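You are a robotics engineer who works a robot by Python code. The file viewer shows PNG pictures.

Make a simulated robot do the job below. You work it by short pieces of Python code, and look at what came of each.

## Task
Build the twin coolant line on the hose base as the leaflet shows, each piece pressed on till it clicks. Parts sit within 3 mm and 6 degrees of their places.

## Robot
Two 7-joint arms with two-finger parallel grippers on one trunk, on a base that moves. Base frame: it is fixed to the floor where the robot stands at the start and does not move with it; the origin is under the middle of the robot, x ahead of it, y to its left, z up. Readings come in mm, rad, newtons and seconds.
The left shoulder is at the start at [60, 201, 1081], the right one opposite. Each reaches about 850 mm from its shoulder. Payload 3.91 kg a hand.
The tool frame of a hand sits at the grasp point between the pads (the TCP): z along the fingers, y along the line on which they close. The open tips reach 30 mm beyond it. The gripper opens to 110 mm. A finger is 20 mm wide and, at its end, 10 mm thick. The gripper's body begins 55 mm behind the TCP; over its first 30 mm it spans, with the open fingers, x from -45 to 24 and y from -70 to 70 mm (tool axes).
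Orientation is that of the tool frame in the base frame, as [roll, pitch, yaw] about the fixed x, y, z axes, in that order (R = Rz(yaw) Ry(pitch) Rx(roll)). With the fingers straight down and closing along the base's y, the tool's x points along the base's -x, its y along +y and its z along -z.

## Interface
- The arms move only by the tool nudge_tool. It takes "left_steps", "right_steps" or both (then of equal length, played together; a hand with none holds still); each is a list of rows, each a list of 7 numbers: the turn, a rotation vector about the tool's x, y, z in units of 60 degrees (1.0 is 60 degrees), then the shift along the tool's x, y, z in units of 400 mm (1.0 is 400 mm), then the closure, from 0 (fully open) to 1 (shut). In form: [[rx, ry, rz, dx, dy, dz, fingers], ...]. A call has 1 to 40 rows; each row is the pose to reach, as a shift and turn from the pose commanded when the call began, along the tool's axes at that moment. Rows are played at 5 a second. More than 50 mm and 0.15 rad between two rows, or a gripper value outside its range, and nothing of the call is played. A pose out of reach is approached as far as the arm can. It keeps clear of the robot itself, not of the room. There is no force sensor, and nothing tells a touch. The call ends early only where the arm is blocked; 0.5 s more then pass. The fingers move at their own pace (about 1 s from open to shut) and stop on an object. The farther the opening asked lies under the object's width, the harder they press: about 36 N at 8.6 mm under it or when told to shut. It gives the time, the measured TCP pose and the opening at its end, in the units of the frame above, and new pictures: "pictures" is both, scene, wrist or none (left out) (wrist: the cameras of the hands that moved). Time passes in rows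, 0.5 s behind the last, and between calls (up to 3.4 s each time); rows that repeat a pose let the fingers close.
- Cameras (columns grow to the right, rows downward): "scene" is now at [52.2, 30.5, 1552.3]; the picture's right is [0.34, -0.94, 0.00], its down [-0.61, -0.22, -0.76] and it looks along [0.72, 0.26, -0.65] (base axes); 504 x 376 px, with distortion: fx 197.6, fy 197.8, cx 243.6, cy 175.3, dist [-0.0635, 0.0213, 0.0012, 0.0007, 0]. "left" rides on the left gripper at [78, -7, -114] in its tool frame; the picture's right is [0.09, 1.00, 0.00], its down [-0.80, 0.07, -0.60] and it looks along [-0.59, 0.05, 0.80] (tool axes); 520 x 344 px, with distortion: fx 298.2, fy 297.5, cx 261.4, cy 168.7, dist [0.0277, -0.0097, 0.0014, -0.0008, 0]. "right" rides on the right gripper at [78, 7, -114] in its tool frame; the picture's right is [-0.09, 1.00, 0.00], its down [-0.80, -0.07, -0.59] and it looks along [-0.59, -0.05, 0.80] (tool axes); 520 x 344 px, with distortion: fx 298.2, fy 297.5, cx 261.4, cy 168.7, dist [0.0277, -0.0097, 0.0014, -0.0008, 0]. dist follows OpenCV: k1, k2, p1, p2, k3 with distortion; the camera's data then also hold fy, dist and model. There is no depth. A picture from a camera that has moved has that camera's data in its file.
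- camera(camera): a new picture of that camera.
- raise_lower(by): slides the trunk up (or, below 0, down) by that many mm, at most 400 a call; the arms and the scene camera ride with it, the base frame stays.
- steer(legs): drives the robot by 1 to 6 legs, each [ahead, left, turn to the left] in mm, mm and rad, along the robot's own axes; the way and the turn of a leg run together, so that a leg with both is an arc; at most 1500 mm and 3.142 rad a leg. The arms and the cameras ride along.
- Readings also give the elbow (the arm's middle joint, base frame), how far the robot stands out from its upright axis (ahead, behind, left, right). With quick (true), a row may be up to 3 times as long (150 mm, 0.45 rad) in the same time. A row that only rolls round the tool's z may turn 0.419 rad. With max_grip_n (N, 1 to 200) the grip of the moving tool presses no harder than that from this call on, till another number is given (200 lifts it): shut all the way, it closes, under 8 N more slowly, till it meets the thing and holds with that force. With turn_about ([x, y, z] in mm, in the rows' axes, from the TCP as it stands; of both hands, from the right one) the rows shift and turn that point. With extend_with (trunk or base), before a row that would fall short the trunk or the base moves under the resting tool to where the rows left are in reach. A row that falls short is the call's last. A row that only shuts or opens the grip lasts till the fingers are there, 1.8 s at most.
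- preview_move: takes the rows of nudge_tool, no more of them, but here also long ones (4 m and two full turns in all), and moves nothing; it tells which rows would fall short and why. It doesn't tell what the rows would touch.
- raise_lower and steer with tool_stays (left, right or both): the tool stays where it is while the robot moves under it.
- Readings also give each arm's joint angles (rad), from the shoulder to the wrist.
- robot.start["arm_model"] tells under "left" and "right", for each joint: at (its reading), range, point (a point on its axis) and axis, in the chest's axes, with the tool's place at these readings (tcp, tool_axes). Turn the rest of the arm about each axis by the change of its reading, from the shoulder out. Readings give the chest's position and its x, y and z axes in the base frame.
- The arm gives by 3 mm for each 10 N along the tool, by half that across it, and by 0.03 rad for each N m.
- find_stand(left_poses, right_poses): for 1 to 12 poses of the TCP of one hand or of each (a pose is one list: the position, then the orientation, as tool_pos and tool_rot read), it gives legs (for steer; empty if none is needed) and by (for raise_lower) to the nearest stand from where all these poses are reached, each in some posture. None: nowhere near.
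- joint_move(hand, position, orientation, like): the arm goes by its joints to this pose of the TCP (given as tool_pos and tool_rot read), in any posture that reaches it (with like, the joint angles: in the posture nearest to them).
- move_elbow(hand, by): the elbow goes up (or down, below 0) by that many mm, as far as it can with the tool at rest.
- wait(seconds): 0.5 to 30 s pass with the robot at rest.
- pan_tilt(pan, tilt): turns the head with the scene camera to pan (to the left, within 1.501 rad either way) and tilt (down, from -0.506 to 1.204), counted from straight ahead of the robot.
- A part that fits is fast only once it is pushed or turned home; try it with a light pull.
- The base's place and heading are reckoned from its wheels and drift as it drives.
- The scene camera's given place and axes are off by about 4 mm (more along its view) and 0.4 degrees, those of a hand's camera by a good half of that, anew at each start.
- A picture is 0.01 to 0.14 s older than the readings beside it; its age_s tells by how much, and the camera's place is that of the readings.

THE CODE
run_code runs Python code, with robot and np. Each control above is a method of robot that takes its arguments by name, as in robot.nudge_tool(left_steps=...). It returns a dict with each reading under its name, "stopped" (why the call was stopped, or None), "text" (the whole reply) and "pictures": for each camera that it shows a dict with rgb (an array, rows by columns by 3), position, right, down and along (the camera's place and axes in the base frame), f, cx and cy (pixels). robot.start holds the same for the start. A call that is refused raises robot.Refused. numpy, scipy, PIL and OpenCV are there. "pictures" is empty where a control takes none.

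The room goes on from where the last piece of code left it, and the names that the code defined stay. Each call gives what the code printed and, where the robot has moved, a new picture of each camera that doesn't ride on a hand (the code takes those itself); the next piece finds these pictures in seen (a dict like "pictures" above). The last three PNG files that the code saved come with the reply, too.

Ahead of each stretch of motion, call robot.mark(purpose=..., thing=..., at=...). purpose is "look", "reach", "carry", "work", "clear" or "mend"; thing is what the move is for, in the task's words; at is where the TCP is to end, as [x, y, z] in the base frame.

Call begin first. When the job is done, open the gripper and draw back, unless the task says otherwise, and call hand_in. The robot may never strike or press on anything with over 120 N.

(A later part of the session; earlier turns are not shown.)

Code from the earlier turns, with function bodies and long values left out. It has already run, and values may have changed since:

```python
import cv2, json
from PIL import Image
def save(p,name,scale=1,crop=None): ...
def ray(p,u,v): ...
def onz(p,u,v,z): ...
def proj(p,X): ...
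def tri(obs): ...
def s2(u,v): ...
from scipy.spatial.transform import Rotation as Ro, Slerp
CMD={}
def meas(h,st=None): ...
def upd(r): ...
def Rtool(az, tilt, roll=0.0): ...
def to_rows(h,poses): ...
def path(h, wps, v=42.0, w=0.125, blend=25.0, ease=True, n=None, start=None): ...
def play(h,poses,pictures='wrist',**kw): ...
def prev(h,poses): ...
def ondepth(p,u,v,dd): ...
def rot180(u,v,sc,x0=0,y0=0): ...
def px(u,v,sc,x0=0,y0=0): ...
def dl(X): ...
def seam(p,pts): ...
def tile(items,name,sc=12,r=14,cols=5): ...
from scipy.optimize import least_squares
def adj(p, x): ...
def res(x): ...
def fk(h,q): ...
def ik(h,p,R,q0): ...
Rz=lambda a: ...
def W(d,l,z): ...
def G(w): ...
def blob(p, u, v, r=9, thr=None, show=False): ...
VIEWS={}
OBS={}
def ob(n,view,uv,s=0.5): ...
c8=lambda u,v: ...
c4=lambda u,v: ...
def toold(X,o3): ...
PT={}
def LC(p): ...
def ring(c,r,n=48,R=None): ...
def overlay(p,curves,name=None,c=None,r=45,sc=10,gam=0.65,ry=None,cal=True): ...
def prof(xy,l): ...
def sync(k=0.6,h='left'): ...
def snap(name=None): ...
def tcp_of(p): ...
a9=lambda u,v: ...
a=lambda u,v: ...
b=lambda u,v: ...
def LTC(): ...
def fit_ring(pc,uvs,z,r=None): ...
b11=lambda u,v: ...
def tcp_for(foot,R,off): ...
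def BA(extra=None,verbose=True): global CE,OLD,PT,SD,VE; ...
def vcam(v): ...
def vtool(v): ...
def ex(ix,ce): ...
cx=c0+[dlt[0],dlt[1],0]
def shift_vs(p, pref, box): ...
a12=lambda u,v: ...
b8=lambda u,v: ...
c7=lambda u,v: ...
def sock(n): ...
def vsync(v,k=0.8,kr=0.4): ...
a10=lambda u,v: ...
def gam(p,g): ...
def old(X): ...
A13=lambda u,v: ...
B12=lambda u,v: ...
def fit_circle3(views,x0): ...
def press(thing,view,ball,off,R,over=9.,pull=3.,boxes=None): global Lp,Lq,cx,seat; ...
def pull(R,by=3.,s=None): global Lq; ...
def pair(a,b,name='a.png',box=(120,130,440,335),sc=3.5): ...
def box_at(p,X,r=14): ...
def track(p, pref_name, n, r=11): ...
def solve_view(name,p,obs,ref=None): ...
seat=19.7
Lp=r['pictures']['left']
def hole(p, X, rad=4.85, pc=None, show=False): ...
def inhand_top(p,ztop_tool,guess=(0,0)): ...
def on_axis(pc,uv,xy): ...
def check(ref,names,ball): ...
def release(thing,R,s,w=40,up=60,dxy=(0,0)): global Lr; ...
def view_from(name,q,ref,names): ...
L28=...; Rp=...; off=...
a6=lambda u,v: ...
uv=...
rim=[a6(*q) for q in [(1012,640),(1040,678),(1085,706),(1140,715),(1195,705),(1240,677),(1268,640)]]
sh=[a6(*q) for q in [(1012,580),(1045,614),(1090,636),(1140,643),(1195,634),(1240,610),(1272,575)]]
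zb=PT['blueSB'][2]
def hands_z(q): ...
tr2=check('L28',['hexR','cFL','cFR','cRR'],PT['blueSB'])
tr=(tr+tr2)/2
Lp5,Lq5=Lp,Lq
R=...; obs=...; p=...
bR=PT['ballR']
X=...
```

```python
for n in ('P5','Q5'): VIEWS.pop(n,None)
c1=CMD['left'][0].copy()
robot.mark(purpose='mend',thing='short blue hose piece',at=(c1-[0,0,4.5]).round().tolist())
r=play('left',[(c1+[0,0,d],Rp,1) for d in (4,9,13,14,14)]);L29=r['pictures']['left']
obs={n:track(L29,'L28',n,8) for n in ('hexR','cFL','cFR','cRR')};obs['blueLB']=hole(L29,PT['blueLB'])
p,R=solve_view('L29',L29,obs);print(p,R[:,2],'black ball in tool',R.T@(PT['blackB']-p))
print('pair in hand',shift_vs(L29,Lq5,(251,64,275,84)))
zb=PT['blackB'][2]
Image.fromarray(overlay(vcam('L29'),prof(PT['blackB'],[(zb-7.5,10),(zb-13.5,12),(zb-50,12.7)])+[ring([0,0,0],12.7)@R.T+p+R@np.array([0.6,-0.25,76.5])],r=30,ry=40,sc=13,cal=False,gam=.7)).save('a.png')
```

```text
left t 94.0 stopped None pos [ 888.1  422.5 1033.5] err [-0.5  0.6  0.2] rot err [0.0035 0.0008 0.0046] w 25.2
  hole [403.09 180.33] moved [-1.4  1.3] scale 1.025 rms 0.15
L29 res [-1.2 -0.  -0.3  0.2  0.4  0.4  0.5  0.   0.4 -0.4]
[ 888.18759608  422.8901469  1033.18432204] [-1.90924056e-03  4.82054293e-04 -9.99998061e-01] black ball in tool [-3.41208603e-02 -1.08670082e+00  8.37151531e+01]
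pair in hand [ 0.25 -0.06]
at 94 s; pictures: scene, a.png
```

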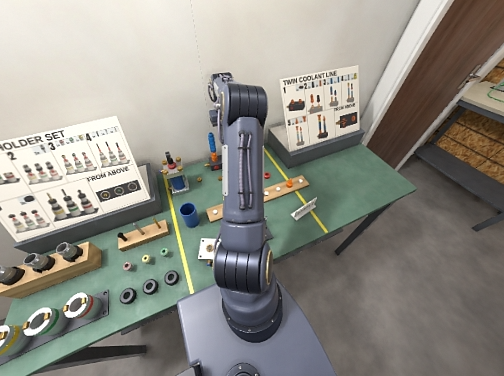

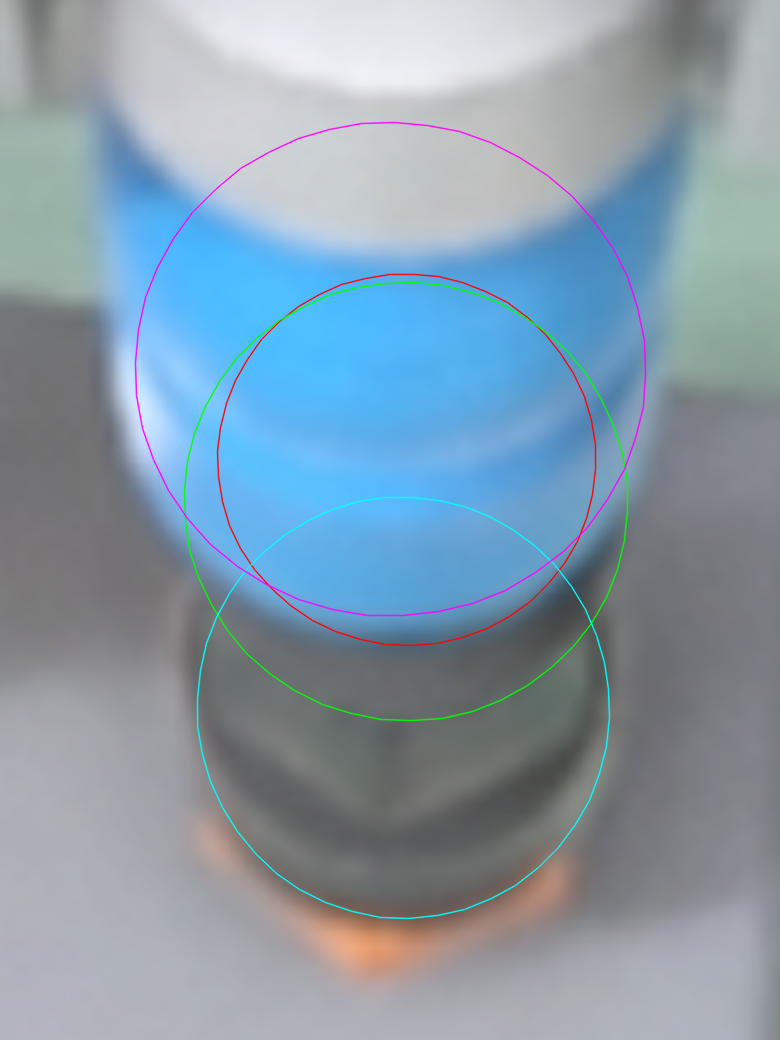

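```python
INS=12.0
tr=press('short blue hose piece',(p,R),PT['blackB'],np.array([1.5,-0.6,76.5]),Rp,over=12.5)
print('vs first seat: left line',shift_vs(Lp,Lp5,(385,150,425,185)),'hex',shift_vs(Lp,Lp5,box_at(Lp5,PT['hexR'],9)),'blue',shift_vs(Lp,Lp5,(251,64,275,84)))
if abs(tr-seat)<2.5:
    pull(Rp,2.4,(tr+seat)/2)
    print('left line',shift_vs(Lq,Lp,(385,150,425,185)),'cFL',shift_vs(Lq,Lp,box_at(Lp,PT['cFL'],9)),'blue',shift_vs(Lq,Lp,(251,64,275,84)),'black',shift_vs(Lq,Lp,(251,48,275,63)),tcp_of(Lq)[0]-tcp_of(Lp)[0])
    pair(Lp,Lq,box=(40,120,360,340),sc=3.2)
```

```text
trim [ 1.59 -0.13 -7.22] seat 19.2
left t 96.1 stopped None pos [ 889.5  421.8 1013.1] err [-0.6 -0.  11.5] rot err [-0.0005 -0.0094  0.0046] w 25.3
travel 20.1 expected 19.2
vs first seat: left line [2.97 0.57] hex [ 0.56 -0.56] blue [ 0.93 -0.17]
left t 97.2 stopped None pos [ 889.4  421.1 1014.4] err [-0.7 -0.7 -1.6] rot err [-0.0016 -0.0004  0.0046] w 25.2
left line [-0.69 -4.31] cFL [-1.5 -0.1] blue [-0.01 -0.1 ] black [-0.26 -0.1 ] [ 0.22287106 -1.20250652 -0.19387625]
at 97 s; pictures: scene, a.png
```

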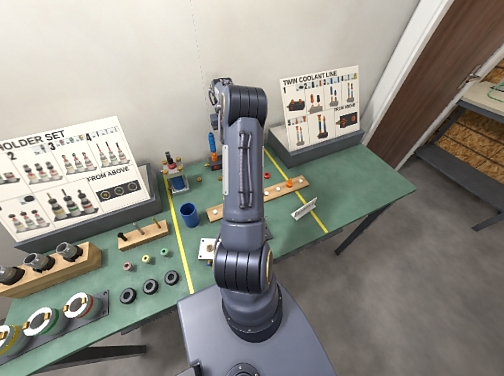

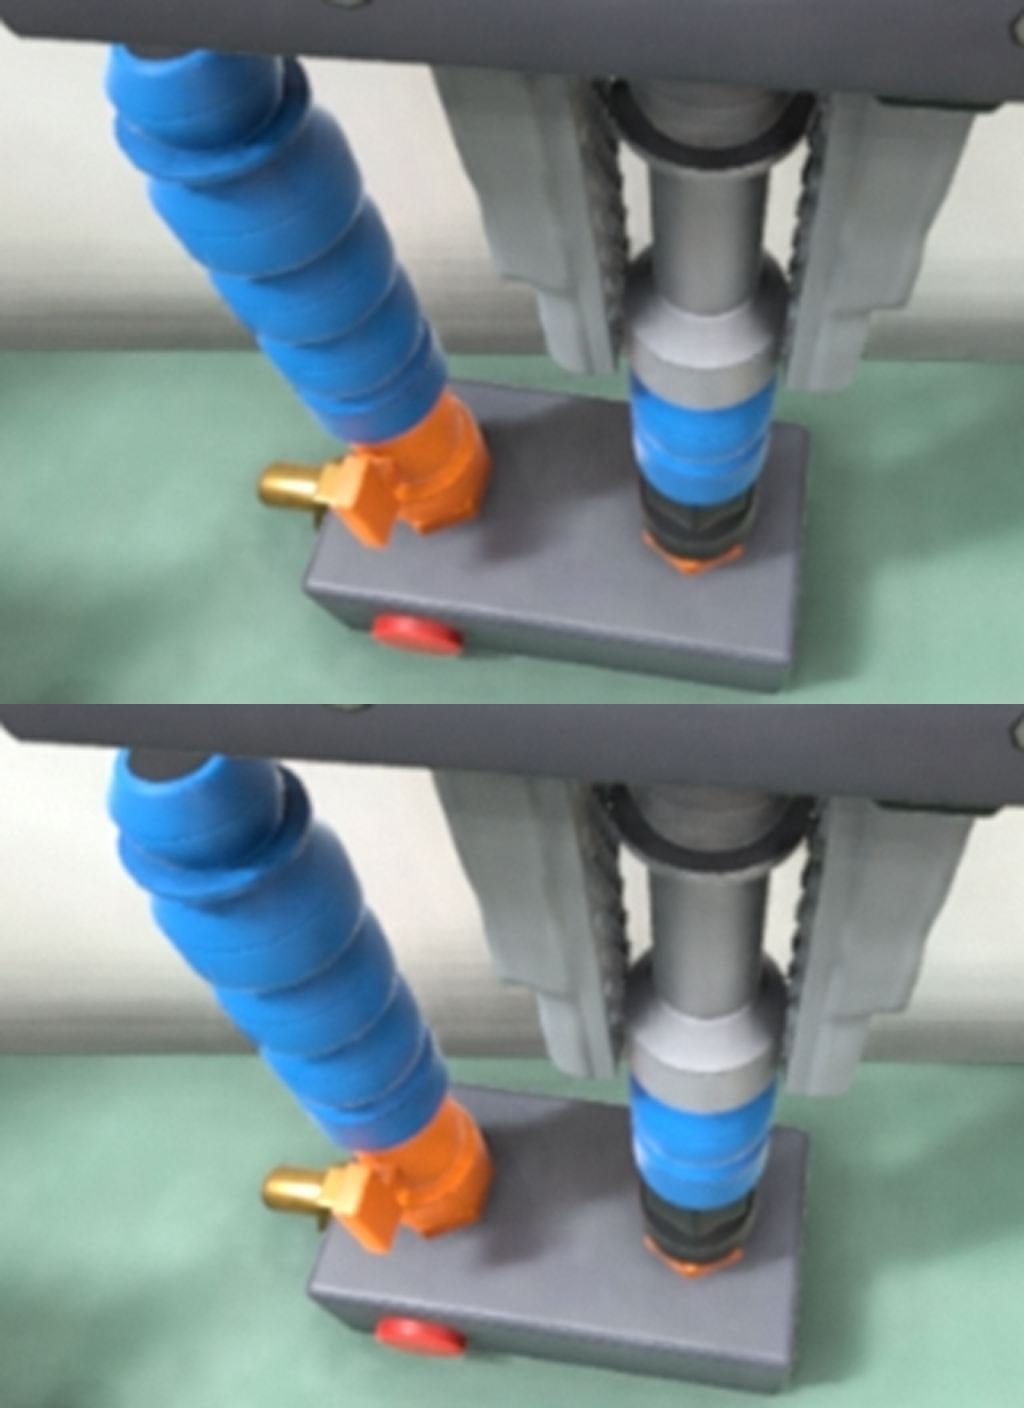

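```python
def lk(a,b,uv,r=7):
    A=cv2.cvtColor(a['rgb'],cv2.COLOR_RGB2GRAY);B=cv2.cvtColor(b['rgb'],cv2.COLOR_RGB2GRAY)
    # even out the exposure
    B=np.clip(B.astype(float)*A[:170].mean()/B[:170].mean(),0,255).astype(np.uint8)
    p0=np.array(uv,np.float32).reshape(-1,1,2)
    p1,st,_=cv2.calcOpticalFlowPyrLK(A,B,p0,None,winSize=(2*r+1,2*r+1),maxLevel=2,criteria=(3,50,0.001));return p1[:,0]
def base_feats(side):
    n_=np.array([np.cos(.174),np.sin(.174),0]);l_=np.array([-np.sin(.174),np.cos(.174),0]);bL,bR=PT['ballL'],PT['ballR']
    F=[PT['cFL'],PT['cFR'],PT['cRR'],PT['cFRb']+[0,0,1],PT['cFLb'],bL+l_*50-[0,0,40],bL+l_*28-[0,0,40]]
    F+=[bL-n_*31+l_*s-[0,0,43] for s in (-9,9)]
    if side=='R': F+=[bL-n_*24+[0,0,31],bL-n_*24+[0,0,6],PT['hexL']]+[bL-n_*9-l_*s+[0,0,z] for z in (36,60,80,100,116) for s in (9,)]+[bL-n_*12+l_*3+[0,0,z] for z in (80,100,116,124)]
    else: F+=[PT['hexR']]+[bR-n_*9+l_*9+[0,0,z] for z in (-12,27,45,68,82,88,128)]+[bR-n_*12-l_*3+[0,0,z] for z in (27,45,68,82,128)]
    return np.array(F)
def relmove(a,b,side,show=True):
    ca=LC(a);X=base_feats(side);uv=proj(ca,X)
    edge=190+(uv[:,0]-260)*0.062
    ok=(uv[:,1]>8)&(uv[:,1]<edge-8)&(uv[:,0]>8)&(uv[:,0]<511)&~((abs(uv[:,0]-260)<62)&(uv[:,1]>92))
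    X,uv=X[ok],uv[ok];uv2=lk(a,b,uv)
    f=least_squares(lambda x:np.r_[(proj(adj(ca,x),X)-uv2).ravel()/.15,x/[.03,.03,.03,8,8,8]],np.zeros(6),loss='soft_l1',x_scale=[.002]*3+[1]*3)
    def tool(c):
        t=LTC();B=np.array([c['right'],c['down'],c['along']],float).T;Bt=np.array([t['right'],t['down'],t['along']]).T;R=B@np.linalg.inv(Bt);return c['position']-R@t['position'],R
    (p0,R0),(p1,R1_)=tool(ca),tool(adj(ca,f.x))
    print('moved',(p1-p0).round(2),'turn',Ro.from_matrix(R1_@R0.T).as_rotvec().round(4),'n',len(X),'med res',np.median(abs(f.fun[:-6])*.15).round(2));return p1-p0
print('freed case');relmove(Lp5,Lq5,'R');print('now');relmove(Lp,Lq,'R');print('seat vs seat');relmove(Lp5,Lp,'R')
Lp6,Lq6=Lp,Lq
Image.fromarray(np.hstack([cv2.resize(gam(q,.8)[210:310,225:295],None,fx=8,fy=8,interpolation=cv2.INTER_CUBIC) for q in (Lp,Lq,Lq5)])).save('a.png')
```

```text
freed case
moved [ 0.27 -0.14  4.74] turn [ 0.0017  0.008  -0.0006] n 21 med res 0.15
now
moved [ 0.31 -0.44  1.88] turn [ 0.0018  0.0081 -0.0011] n 20 med res 0.15
seat vs seat
moved [ 0.89  0.02 -1.17] turn [-0.0072 -0.0013 -0.0005] n 21 med res 0.17
at 97 s; pictures: a.png
```

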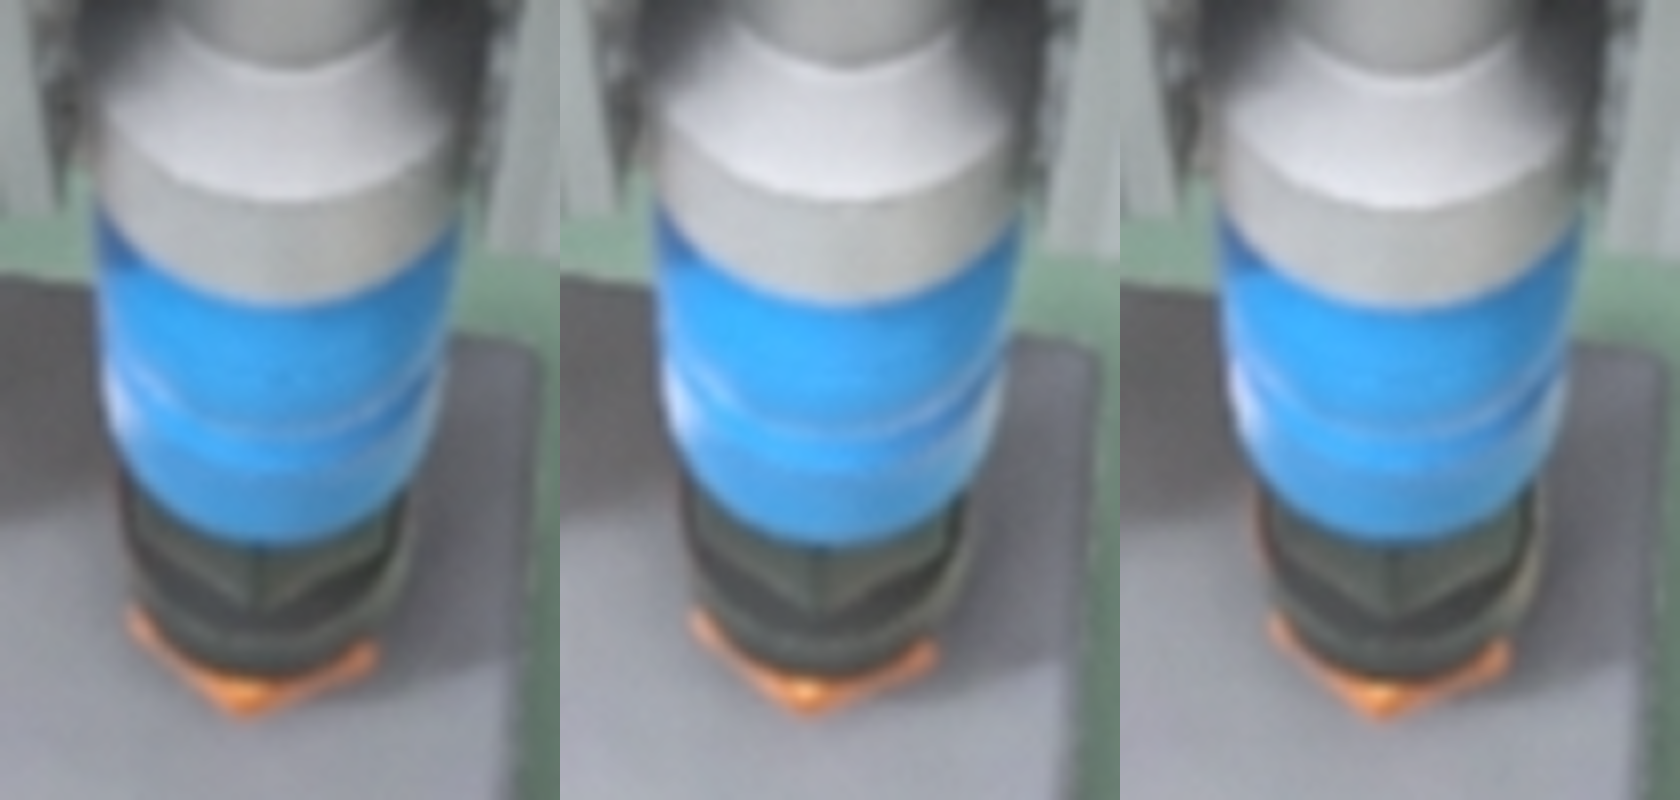

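```python
c1=CMD['left'][0].copy();print(c1)
robot.mark(purpose='mend',thing='short blue hose piece',at=[888,422,1007])
cs=np.array([888.6,422.0,1013.4])
r=play('left',[(c1-[0,0,1.5],Rp,1),(c1-[0,0,2.6],Rp,1),(c1-[0,0,2.6],Rp,G(34))],pictures='none')
cl_=cs-[0,0,6.5]
r=play('left',[(cs-[0,0,3],Rp,G(34)),(cl_,Rp,G(34)),(cl_,Rp,G(34))]);L30=r['pictures']['left']
d=relmove(Lp6,L30,'R')
save(gam(L30,.8),'a.png',7,(180,130,340,320))
```

```text
[ 890.14819178  421.81057677 1016.01113957]
left t 98.4 stopped None pos [ 890.   421.7 1012.2] err [-0.1 -0.1 -1.2] rot err [0.0006 0.0001 0.0026] w 34.5
left t 99.2 stopped None pos [ 889.2  421.9 1006.8] err [ 0.6 -0.1 -0.1] rot err [0.0006 0.0001 0.0026] w 34.5
moved [-0.17 -0.07 -5.55] turn [-0.0001  0.0105 -0.0019] n 20 med res 0.14
at 99 s; pictures: scene, a.png
```

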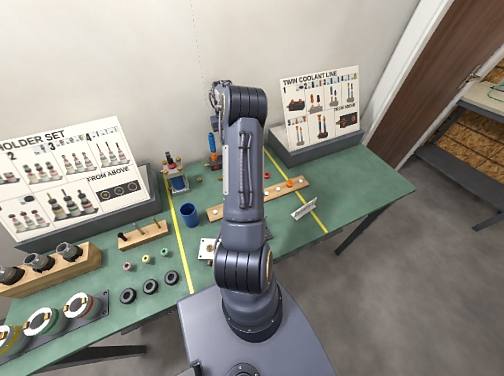

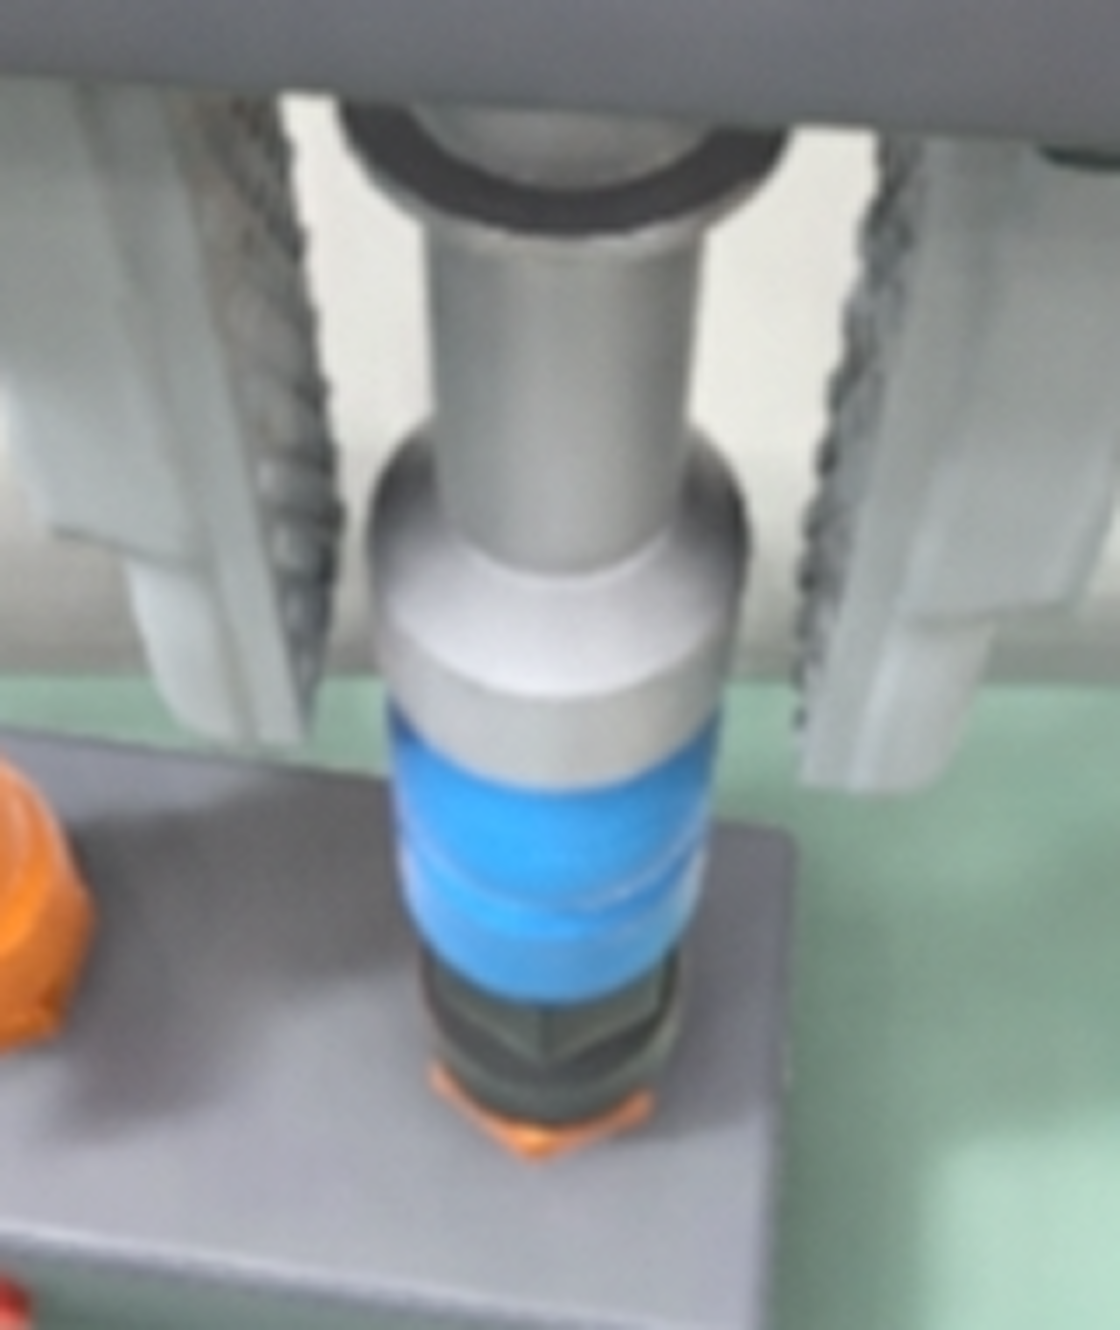

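```python
a7=lambda u,v:rot180(u,v,7,180,130)
print('flange',fit_ring(LTC(),[a7(*q) for q in [(345,125),(400,195),(480,228),(560,238),(660,225),(740,190),(785,140)]],-34.5,11.5))
print('grey foot',fit_ring(LTC(),[a7(*q) for q in [(392,705),(430,750),(490,782),(555,791),(620,782),(680,750),(718,705)]],25.2,12.65))
print('blue foot',fit_ring(LTC(),[a7(*q) for q in [(420,935),(455,975),(500,997),(550,1004),(600,996),(645,975),(680,940)]],69,12.65))
r=play('left',[(cl_,Rp,1),(cl_,Rp,1)]);L31=r['pictures']['left']
r=play('left',[(cl_+[0,0,d],Rp,1) for d in (3,9,17,25,30,32,32)]);L32=r['pictures']['left']
obs={n:track(L32,'L28',n,8) for n in ('hexR','cFL','cFR','cRR')};obs['blueLB']=hole(L32,PT['blueLB'])
p,R=solve_view('L32',L32,obs);print(p,R[:,2],'black ball in tool',R.T@(PT['blackB']-p))
print('in hand since open',shift_vs(L32,L30,(245,172,275,186)),shift_vs(L32,L30,(245,98,275,120)),shift_vs(L32,L30,(251,70,275,88)))
Image.fromarray(np.hstack([cv2.resize(gam(q,.8)[130:320,205:315],None,fx=7,fy=7,interpolation=cv2.INTER_CUBIC) for q in (L31,L32)])).save('a.png')
```

```text
flange (array([ 1.66, -0.47, 13.  ]), np.float64(0.25))
grey foot (array([ 1.63,  0.08, 13.  ]), np.float64(0.31))
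blue foot (array([ 1.8 ,  0.39, 13.  ]), np.float64(0.5))
left t 100.2 stopped None pos [ 889.3  421.5 1007.1] err [ 0.7 -0.5  0.2] rot err [-0.001   0.0018  0.0036] w 25.4
left t 101.7 stopped None pos [ 888.3  422.6 1038.6] err [-0.3  0.6 -0.3] rot err [-0.0006 -0.0001  0.0046] w 25.4
  hole [399.27 172.75] moved [-3.3  1.1] scale 1.011 rms 0.18
L32 res [-0.7  0.4  0.3  0.1  0.1  0.2 -0.1 -0.1  0.5 -0.4]
[ 888.51686422  422.87394566 1038.34884177] [-0.00273049 -0.00258071 -0.99999294] black ball in tool [ 0.14112734 -0.75291032 88.88306527]
in hand since open [-2.49 -0.12] [-0.65 -0.02] [0.54 0.16]
at 102 s; pictures: scene, a.png
```

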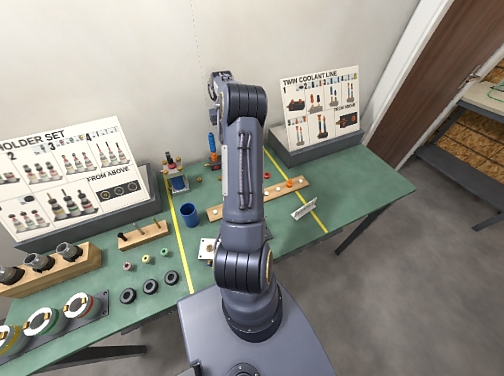

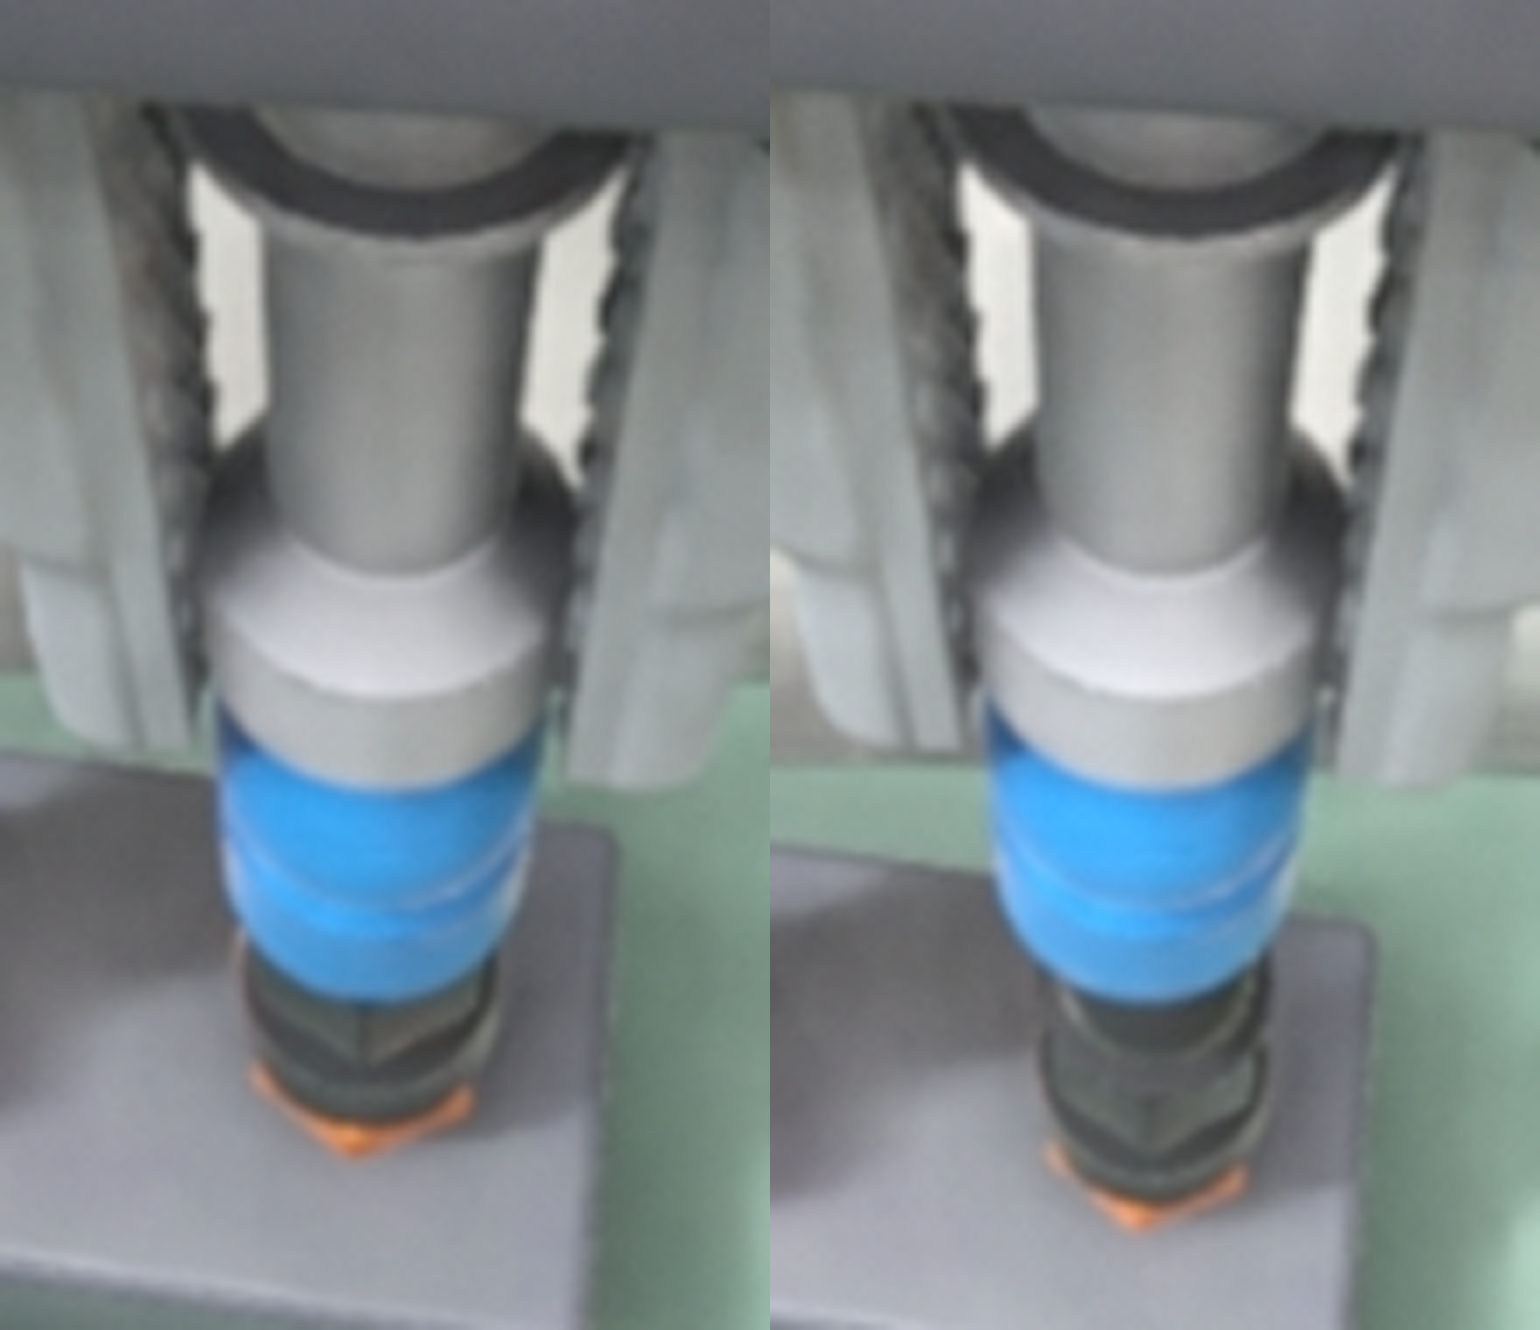

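```python
b7=lambda u,v:rot180(u-770,v,7,205,130)
rings={'flange':([(960,155),(1010,198),(1090,230),(1170,240),(1260,230),(1340,197),(1395,155)],-34.5,11.5),
'neck':([(1060,535),(1100,566),(1160,577),(1215,567),(1262,540)],6,8),
'gfoot':([(992,705),(1030,750),(1090,782),(1150,791),(1215,782),(1275,750),(1312,705)],25.2,12.65),
'bfoot':([(1010,935),(1045,975),(1090,997),(1140,1004),(1190,996),(1238,975),(1272,940)],69,12.65)}
Q=[]
for k,(q,z_,r_) in rings.items():
    x,e=fit_ring(LTC(),[b7(*t) for t in q],z_,r_);print(k,x[:2],e);Q.append([*x[:2],z_])
def edges_y(p,v,z_,u0,u1):
    row=cv2.GaussianBlur(p['rgb'].astype(np.float32),(3,3),0.6)[v-1:v+2].mean(0);g=np.linalg.norm(np.gradient(row,axis=0),axis=1);out=[]
    for u in (u0,u1):
        i=u-3+g[u-3:u+4].argmax();out.append(i+(g[i-1]-g[i+1])/(2*(g[i-1]-2*g[i]+g[i+1])))
    return out
for v,z_,u0,u1 in [(174,-13,237,277),(158,-1,239,276)]:
    e=edges_y(L32,v,z_,u0,u1);print(v,np.round(e,2),onz(LTC(),np.mean(e),v,z_).round(2))
Q=np.array(Q);kx=np.polyfit(Q[[0,2,3],2],Q[[0,2,3],0],1);ky=np.polyfit(Q[:,2],Q[:,1],1);print(kx,ky)
```

```text
flange [ 1.81 -1.12] 0.55
neck [ 0.12 -0.55] 0.22
gfoot [ 1.51 -0.07] 0.18
bfoot [1.87 0.72] 0.55
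174 [237.54 277.16] [ -1.51  -0.77 -13.  ]
158 [239.55 276.47] [-1.78 -0.57 -1.  ]
[2.51192051e-04 1.72500128e+00] [ 0.01804194 -0.55133888]
at 102 s; pictures: none, as the robot has not moved
```

```python
Rq=Ro.from_rotvec([0,0.004,0]).as_matrix()@Rp@Ro.from_euler('x',0.016).as_matrix()
Rm=Rq@Rp.T@R
INS=11.5
tr=press('short blue hose piece',(p,Rm),PT['blackB'],np.array([1.7,0.6,68.9]),Rq,over=14.5)
d=relmove(L31,Lp,'R');print('in hand',shift_vs(Lp,L32,(245,172,275,186)),shift_vs(Lp,L32,(245,98,275,120)),shift_vs(Lp,L32,(251,70,275,88)))
s_=(p[2]-(1007.2+d[2])+tr)/2;print('seat travel',s_)
if abs(s_-seat)<3:
    pull(Rq,2.7,s_)
    relmove(Lp,Lq,'R');print('in hand',shift_vs(Lq,Lp,(245,172,275,186)),shift_vs(Lq,Lp,(245,98,275,120)),'black',shift_vs(Lq,Lp,(251,50,275,65)))
    pair(Lp,Lq,box=(40,120,360,340),sc=3.2)
```

```text
trim [  1.8    0.05 -19.99] seat 31.5
left t 104.4 stopped None pos [ 888.9  423.7 1006.5] err [-1.5  1.6 13.6] rot err [ 0.0026 -0.0044  0.0046] w 25.4
travel 32.4 expected 31.5
moved [ 0.01  1.04 -1.7 ] turn [-0.0131 -0.0036  0.0009] n 20 med res 0.16
in hand [-0.04  0.22] [-0.09 -0.01] [-0.37 -0.12]
seat travel 32.61430459352624
left t 105.5 stopped None pos [ 890.1  422.5 1008.3] err [-0.3  0.4 -0.7] rot err [0.0008 0.0034 0.0036] w 25.4
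moved [ 0.3  -0.38  3.1 ] turn [ 0.0017  0.0059 -0.0017] n 20 med res 0.15
in hand [0.07 0.03] [0.12 0.01] black [-0.22 -0.95]
at 106 s; pictures: scene, a.png
```

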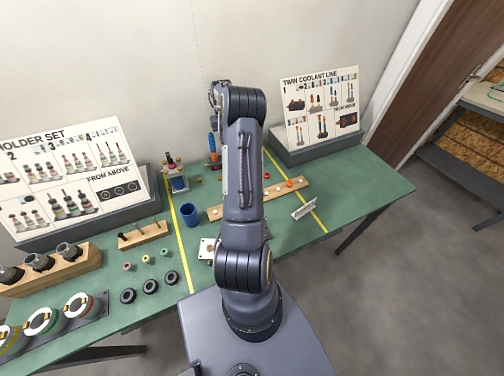

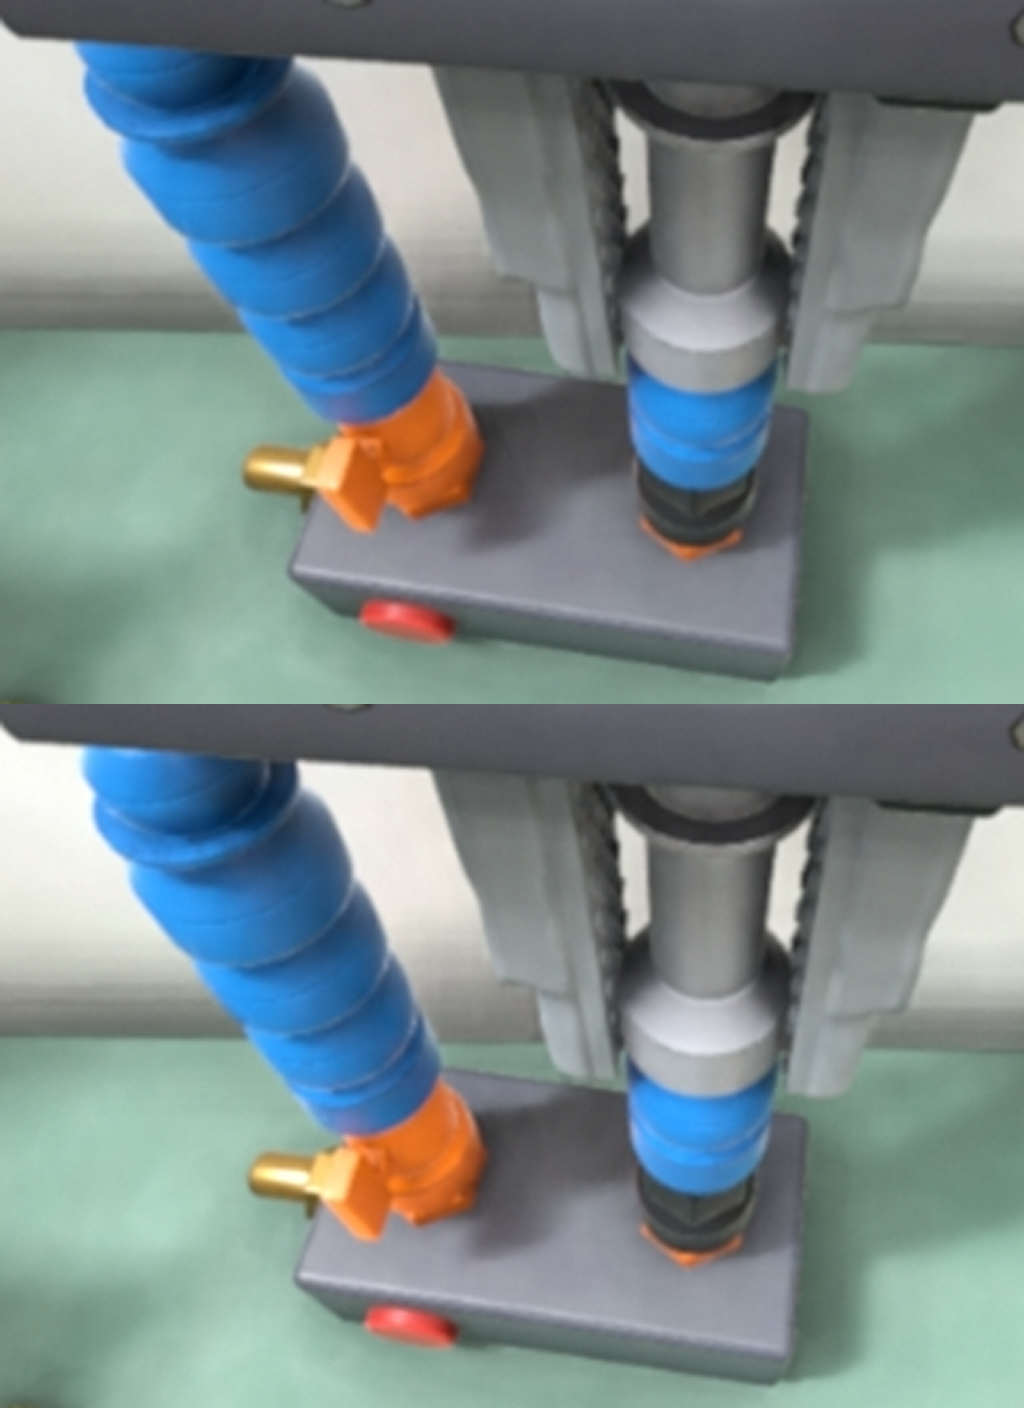

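```python
Lp7=Lp;cs7=cx-[0,0,s_]   # command that matches the pressed depth
robot.mark(purpose='mend',thing='short blue hose piece',at=cs7.round().tolist())
ups=[7,14,22,28,30,28,22,15,9,4,0,-4,-8,-11,-13,-13]
r=play('left',[(cs7+[0,0,d],Rq,1) for d in ups]);La=r['pictures']['left']
def rep(q):
    relmove(Lp7,q,'R');print('   in hand',shift_vs(q,Lp7,(245,172,275,186)),shift_vs(q,Lp7,(245,98,275,120)),shift_vs(q,Lp7,(251,70,275,88)),'black',shift_vs(q,Lp7,(251,50,275,65)))
rep(La)
r=play('left',[(cs7+[0,0,d],Rq,1) for d in (-15.5,-18,-18)]);Lb=r['pictures']['left'];rep(Lb)
pair(La,Lb,box=(40,120,360,340),sc=3.2)
```

```text
left t 108.8 stopped None pos [ 889.8  423.5 1005.4] err [-0.6  1.4 12.1] rot err [ 0.0032 -0.0074  0.0046] w 25.2
moved [ 0.33 -0.03  0.31] turn [ 0.0022 -0.0041 -0.0003] n 20 med res 0.1
   in hand [0.84 1.69] [-0.02  0.15] [-0.38 -0.67] black [ 0.02 -1.34]
left t 109.5 stopped None pos [888.7 423.1 999.8] err [-1.7  1.  11.5] rot err [ 0.0056 -0.013   0.0066] w 25.3
moved [ 0.37  0.28 -3.8 ] turn [ 0.0039 -0.0078  0.0019] n 20 med res 0.19
   in hand [ 2.03 10.69] [-0.47  4.03] [-0.84  1.02] black [-0.72 -0.2 ]
at 110 s; pictures: scene, a.png
```

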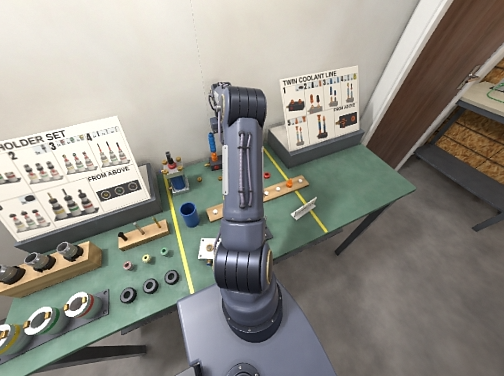

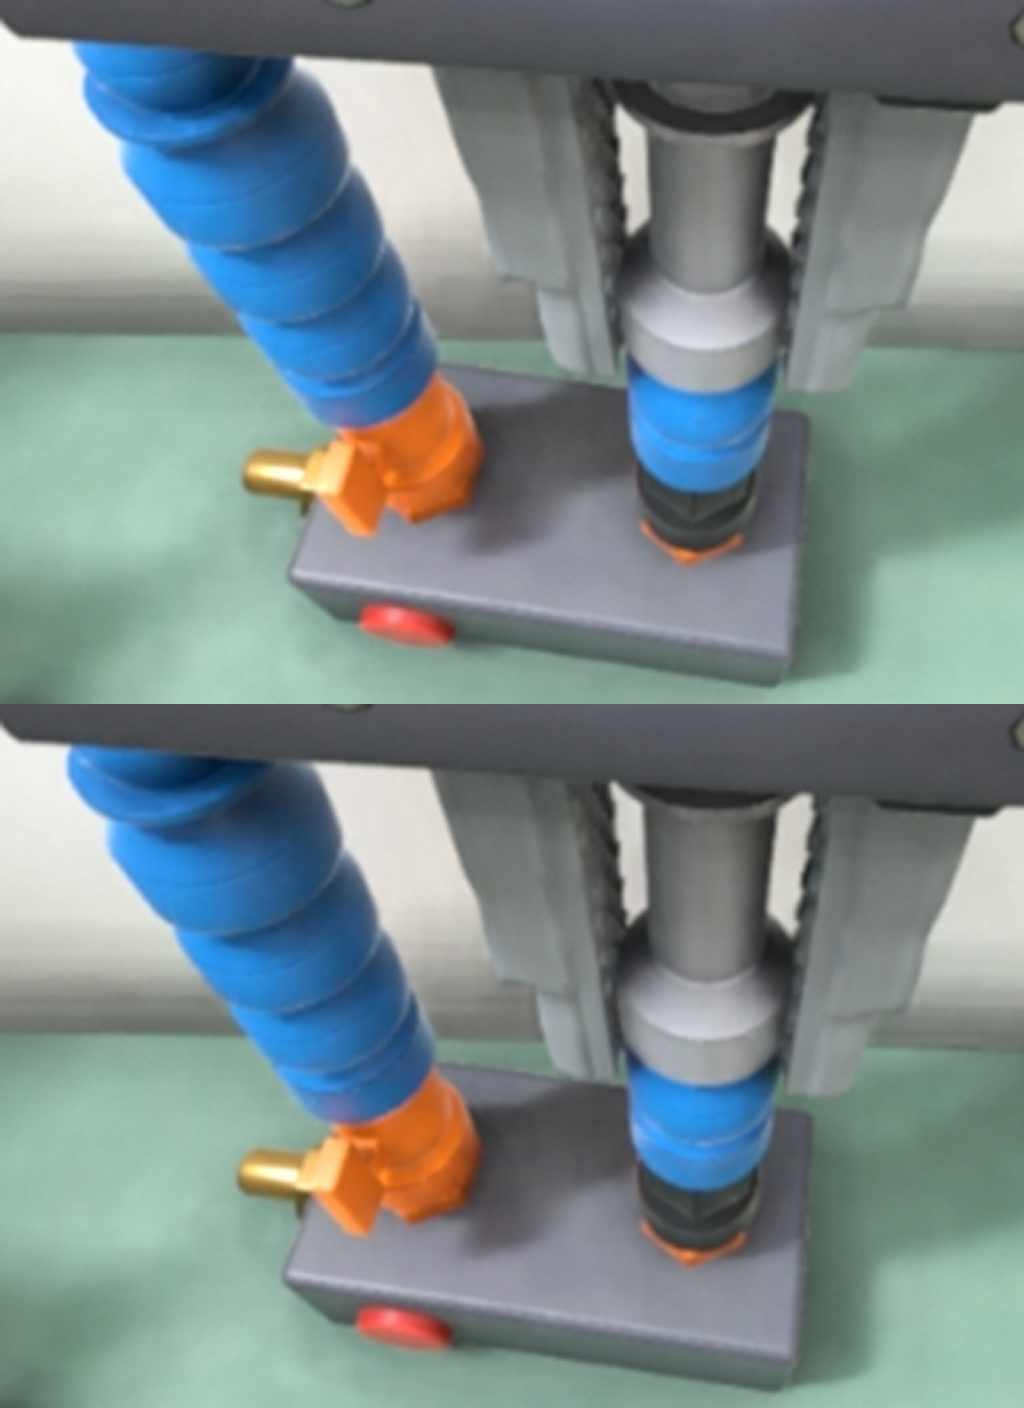

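```python
r=play('left',[(cs7+[0,0,d],Rq,1) for d in (-12,-7,-3.8,-2,-1,-1)]);Lc=r['pictures']['left']
relmove(Lb,Lc,'R');print('in hand',shift_vs(Lc,Lb,(245,98,275,125)),shift_vs(Lc,Lb,(251,72,275,90)),'black',shift_vs(Lc,Lb,(251,50,275,65)))
Image.fromarray(np.hstack([cv2.resize(gam(q,.8)[130:320,205:315],None,fx=7,fy=7,interpolation=cv2.INTER_CUBIC) for q in (Lb,Lc)])).save('a.png')
```

```text
left t 111.1 stopped None pos [ 892.4  422.7 1005.9] err [2.  0.6 0.6] rot err [ 0.0009 -0.0017  0.0026] w 25.1
moved [ 0.9  -1.25  4.85] turn [-0.0008  0.0075 -0.0029] n 19 med res 0.25
in hand [-0.25  0.19] [ 1.7 -2.8] black [ 1.7  -1.87]
at 111 s; pictures: scene, a.png
```

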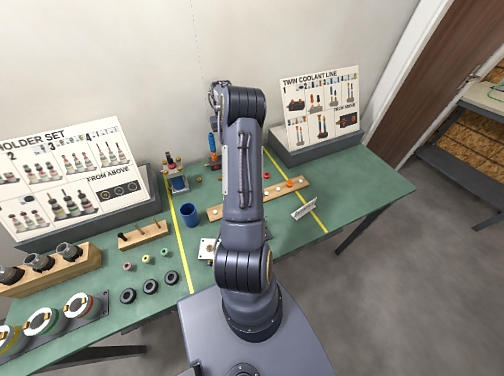

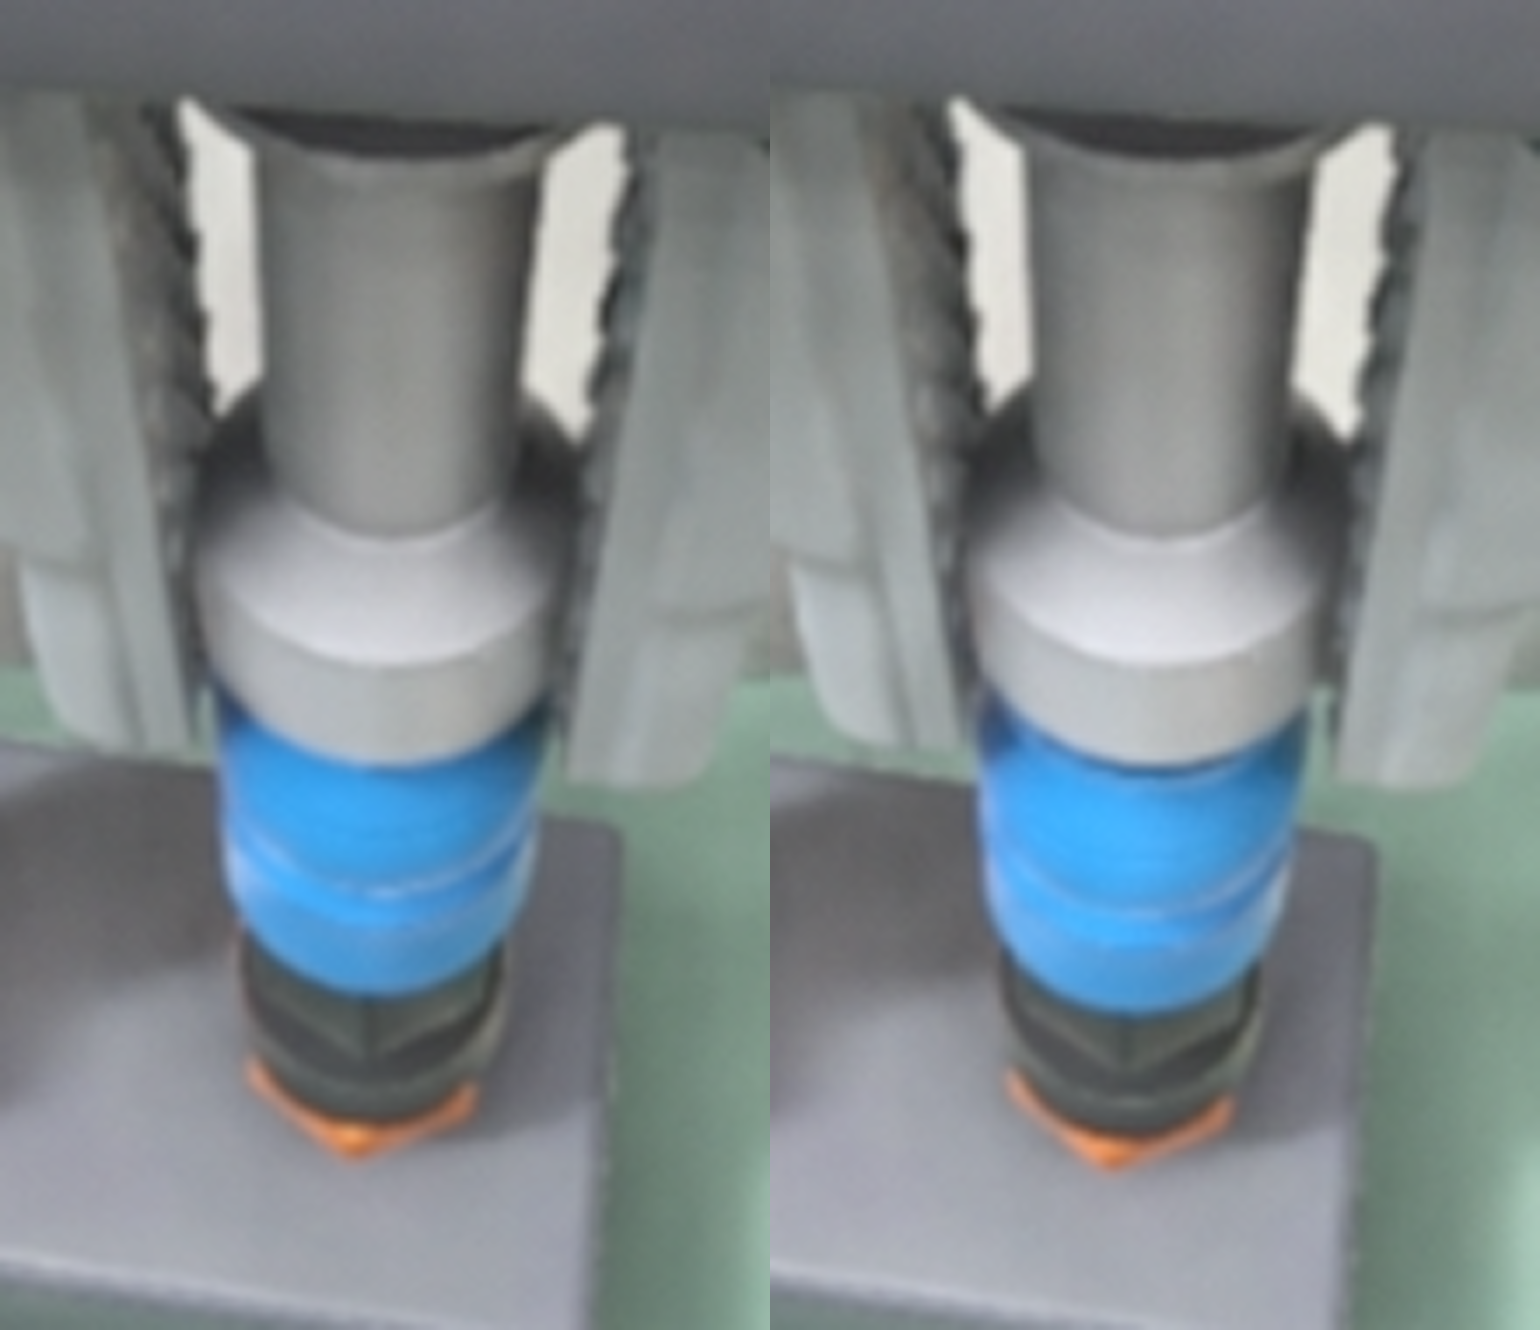

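```python
c1=CMD['left'][0].copy()
robot.mark(purpose='mend',thing='grey hose piece',at=[888,422,1011])
r=play('left',[(c1+[0,0,d],Rq,1) for d in (5,13,21,26,27,27)]);L33=r['pictures']['left']
obs={n:track(L33,'L28',n,8) for n in ('hexR','cFL','cFR','cRR')};obs['blueLB']=hole(L33,PT['blueLB'])
p,R=solve_view('L33',L33,obs);print(p,R[:,2],'blue ball in tool',R.T@(PT['blueSB']-p))
zb=PT['blueSB'][2]
Image.fromarray(np.hstack([overlay(vcam(v),prof(PT['blueSB'],[(zb-7.5,10),(zb-13.5,12),(zb-55.4,12.7)]),r=30,ry=45,sc=12,cal=False,gam=1.2) for v in ('L28','L33')])).save('a.png')
save(gam(L33,.8),'b.png',7,(205,130,315,320))
```

```text
left t 112.4 stopped None pos [ 890.5  422.4 1033.2] err [0.1 0.3 0.9] rot err [0.0005 0.0002 0.0026] w 25.1
  hole [408.05 179.18] moved [-3.3  0.7] scale 1.022 rms 0.19
L33 res [-0.8  0.6  0.2  0.2  0.  -0.1 -0.2 -0.2  0.5 -0.3]
[ 890.35983779  422.55815388 1032.46663083] [-2.79283429e-04 -1.73518878e-02 -9.99849406e-01] blue ball in tool [ 2.27139287  0.53851112 38.47445851]
at 112 s; pictures: scene, a.png, b.png
```

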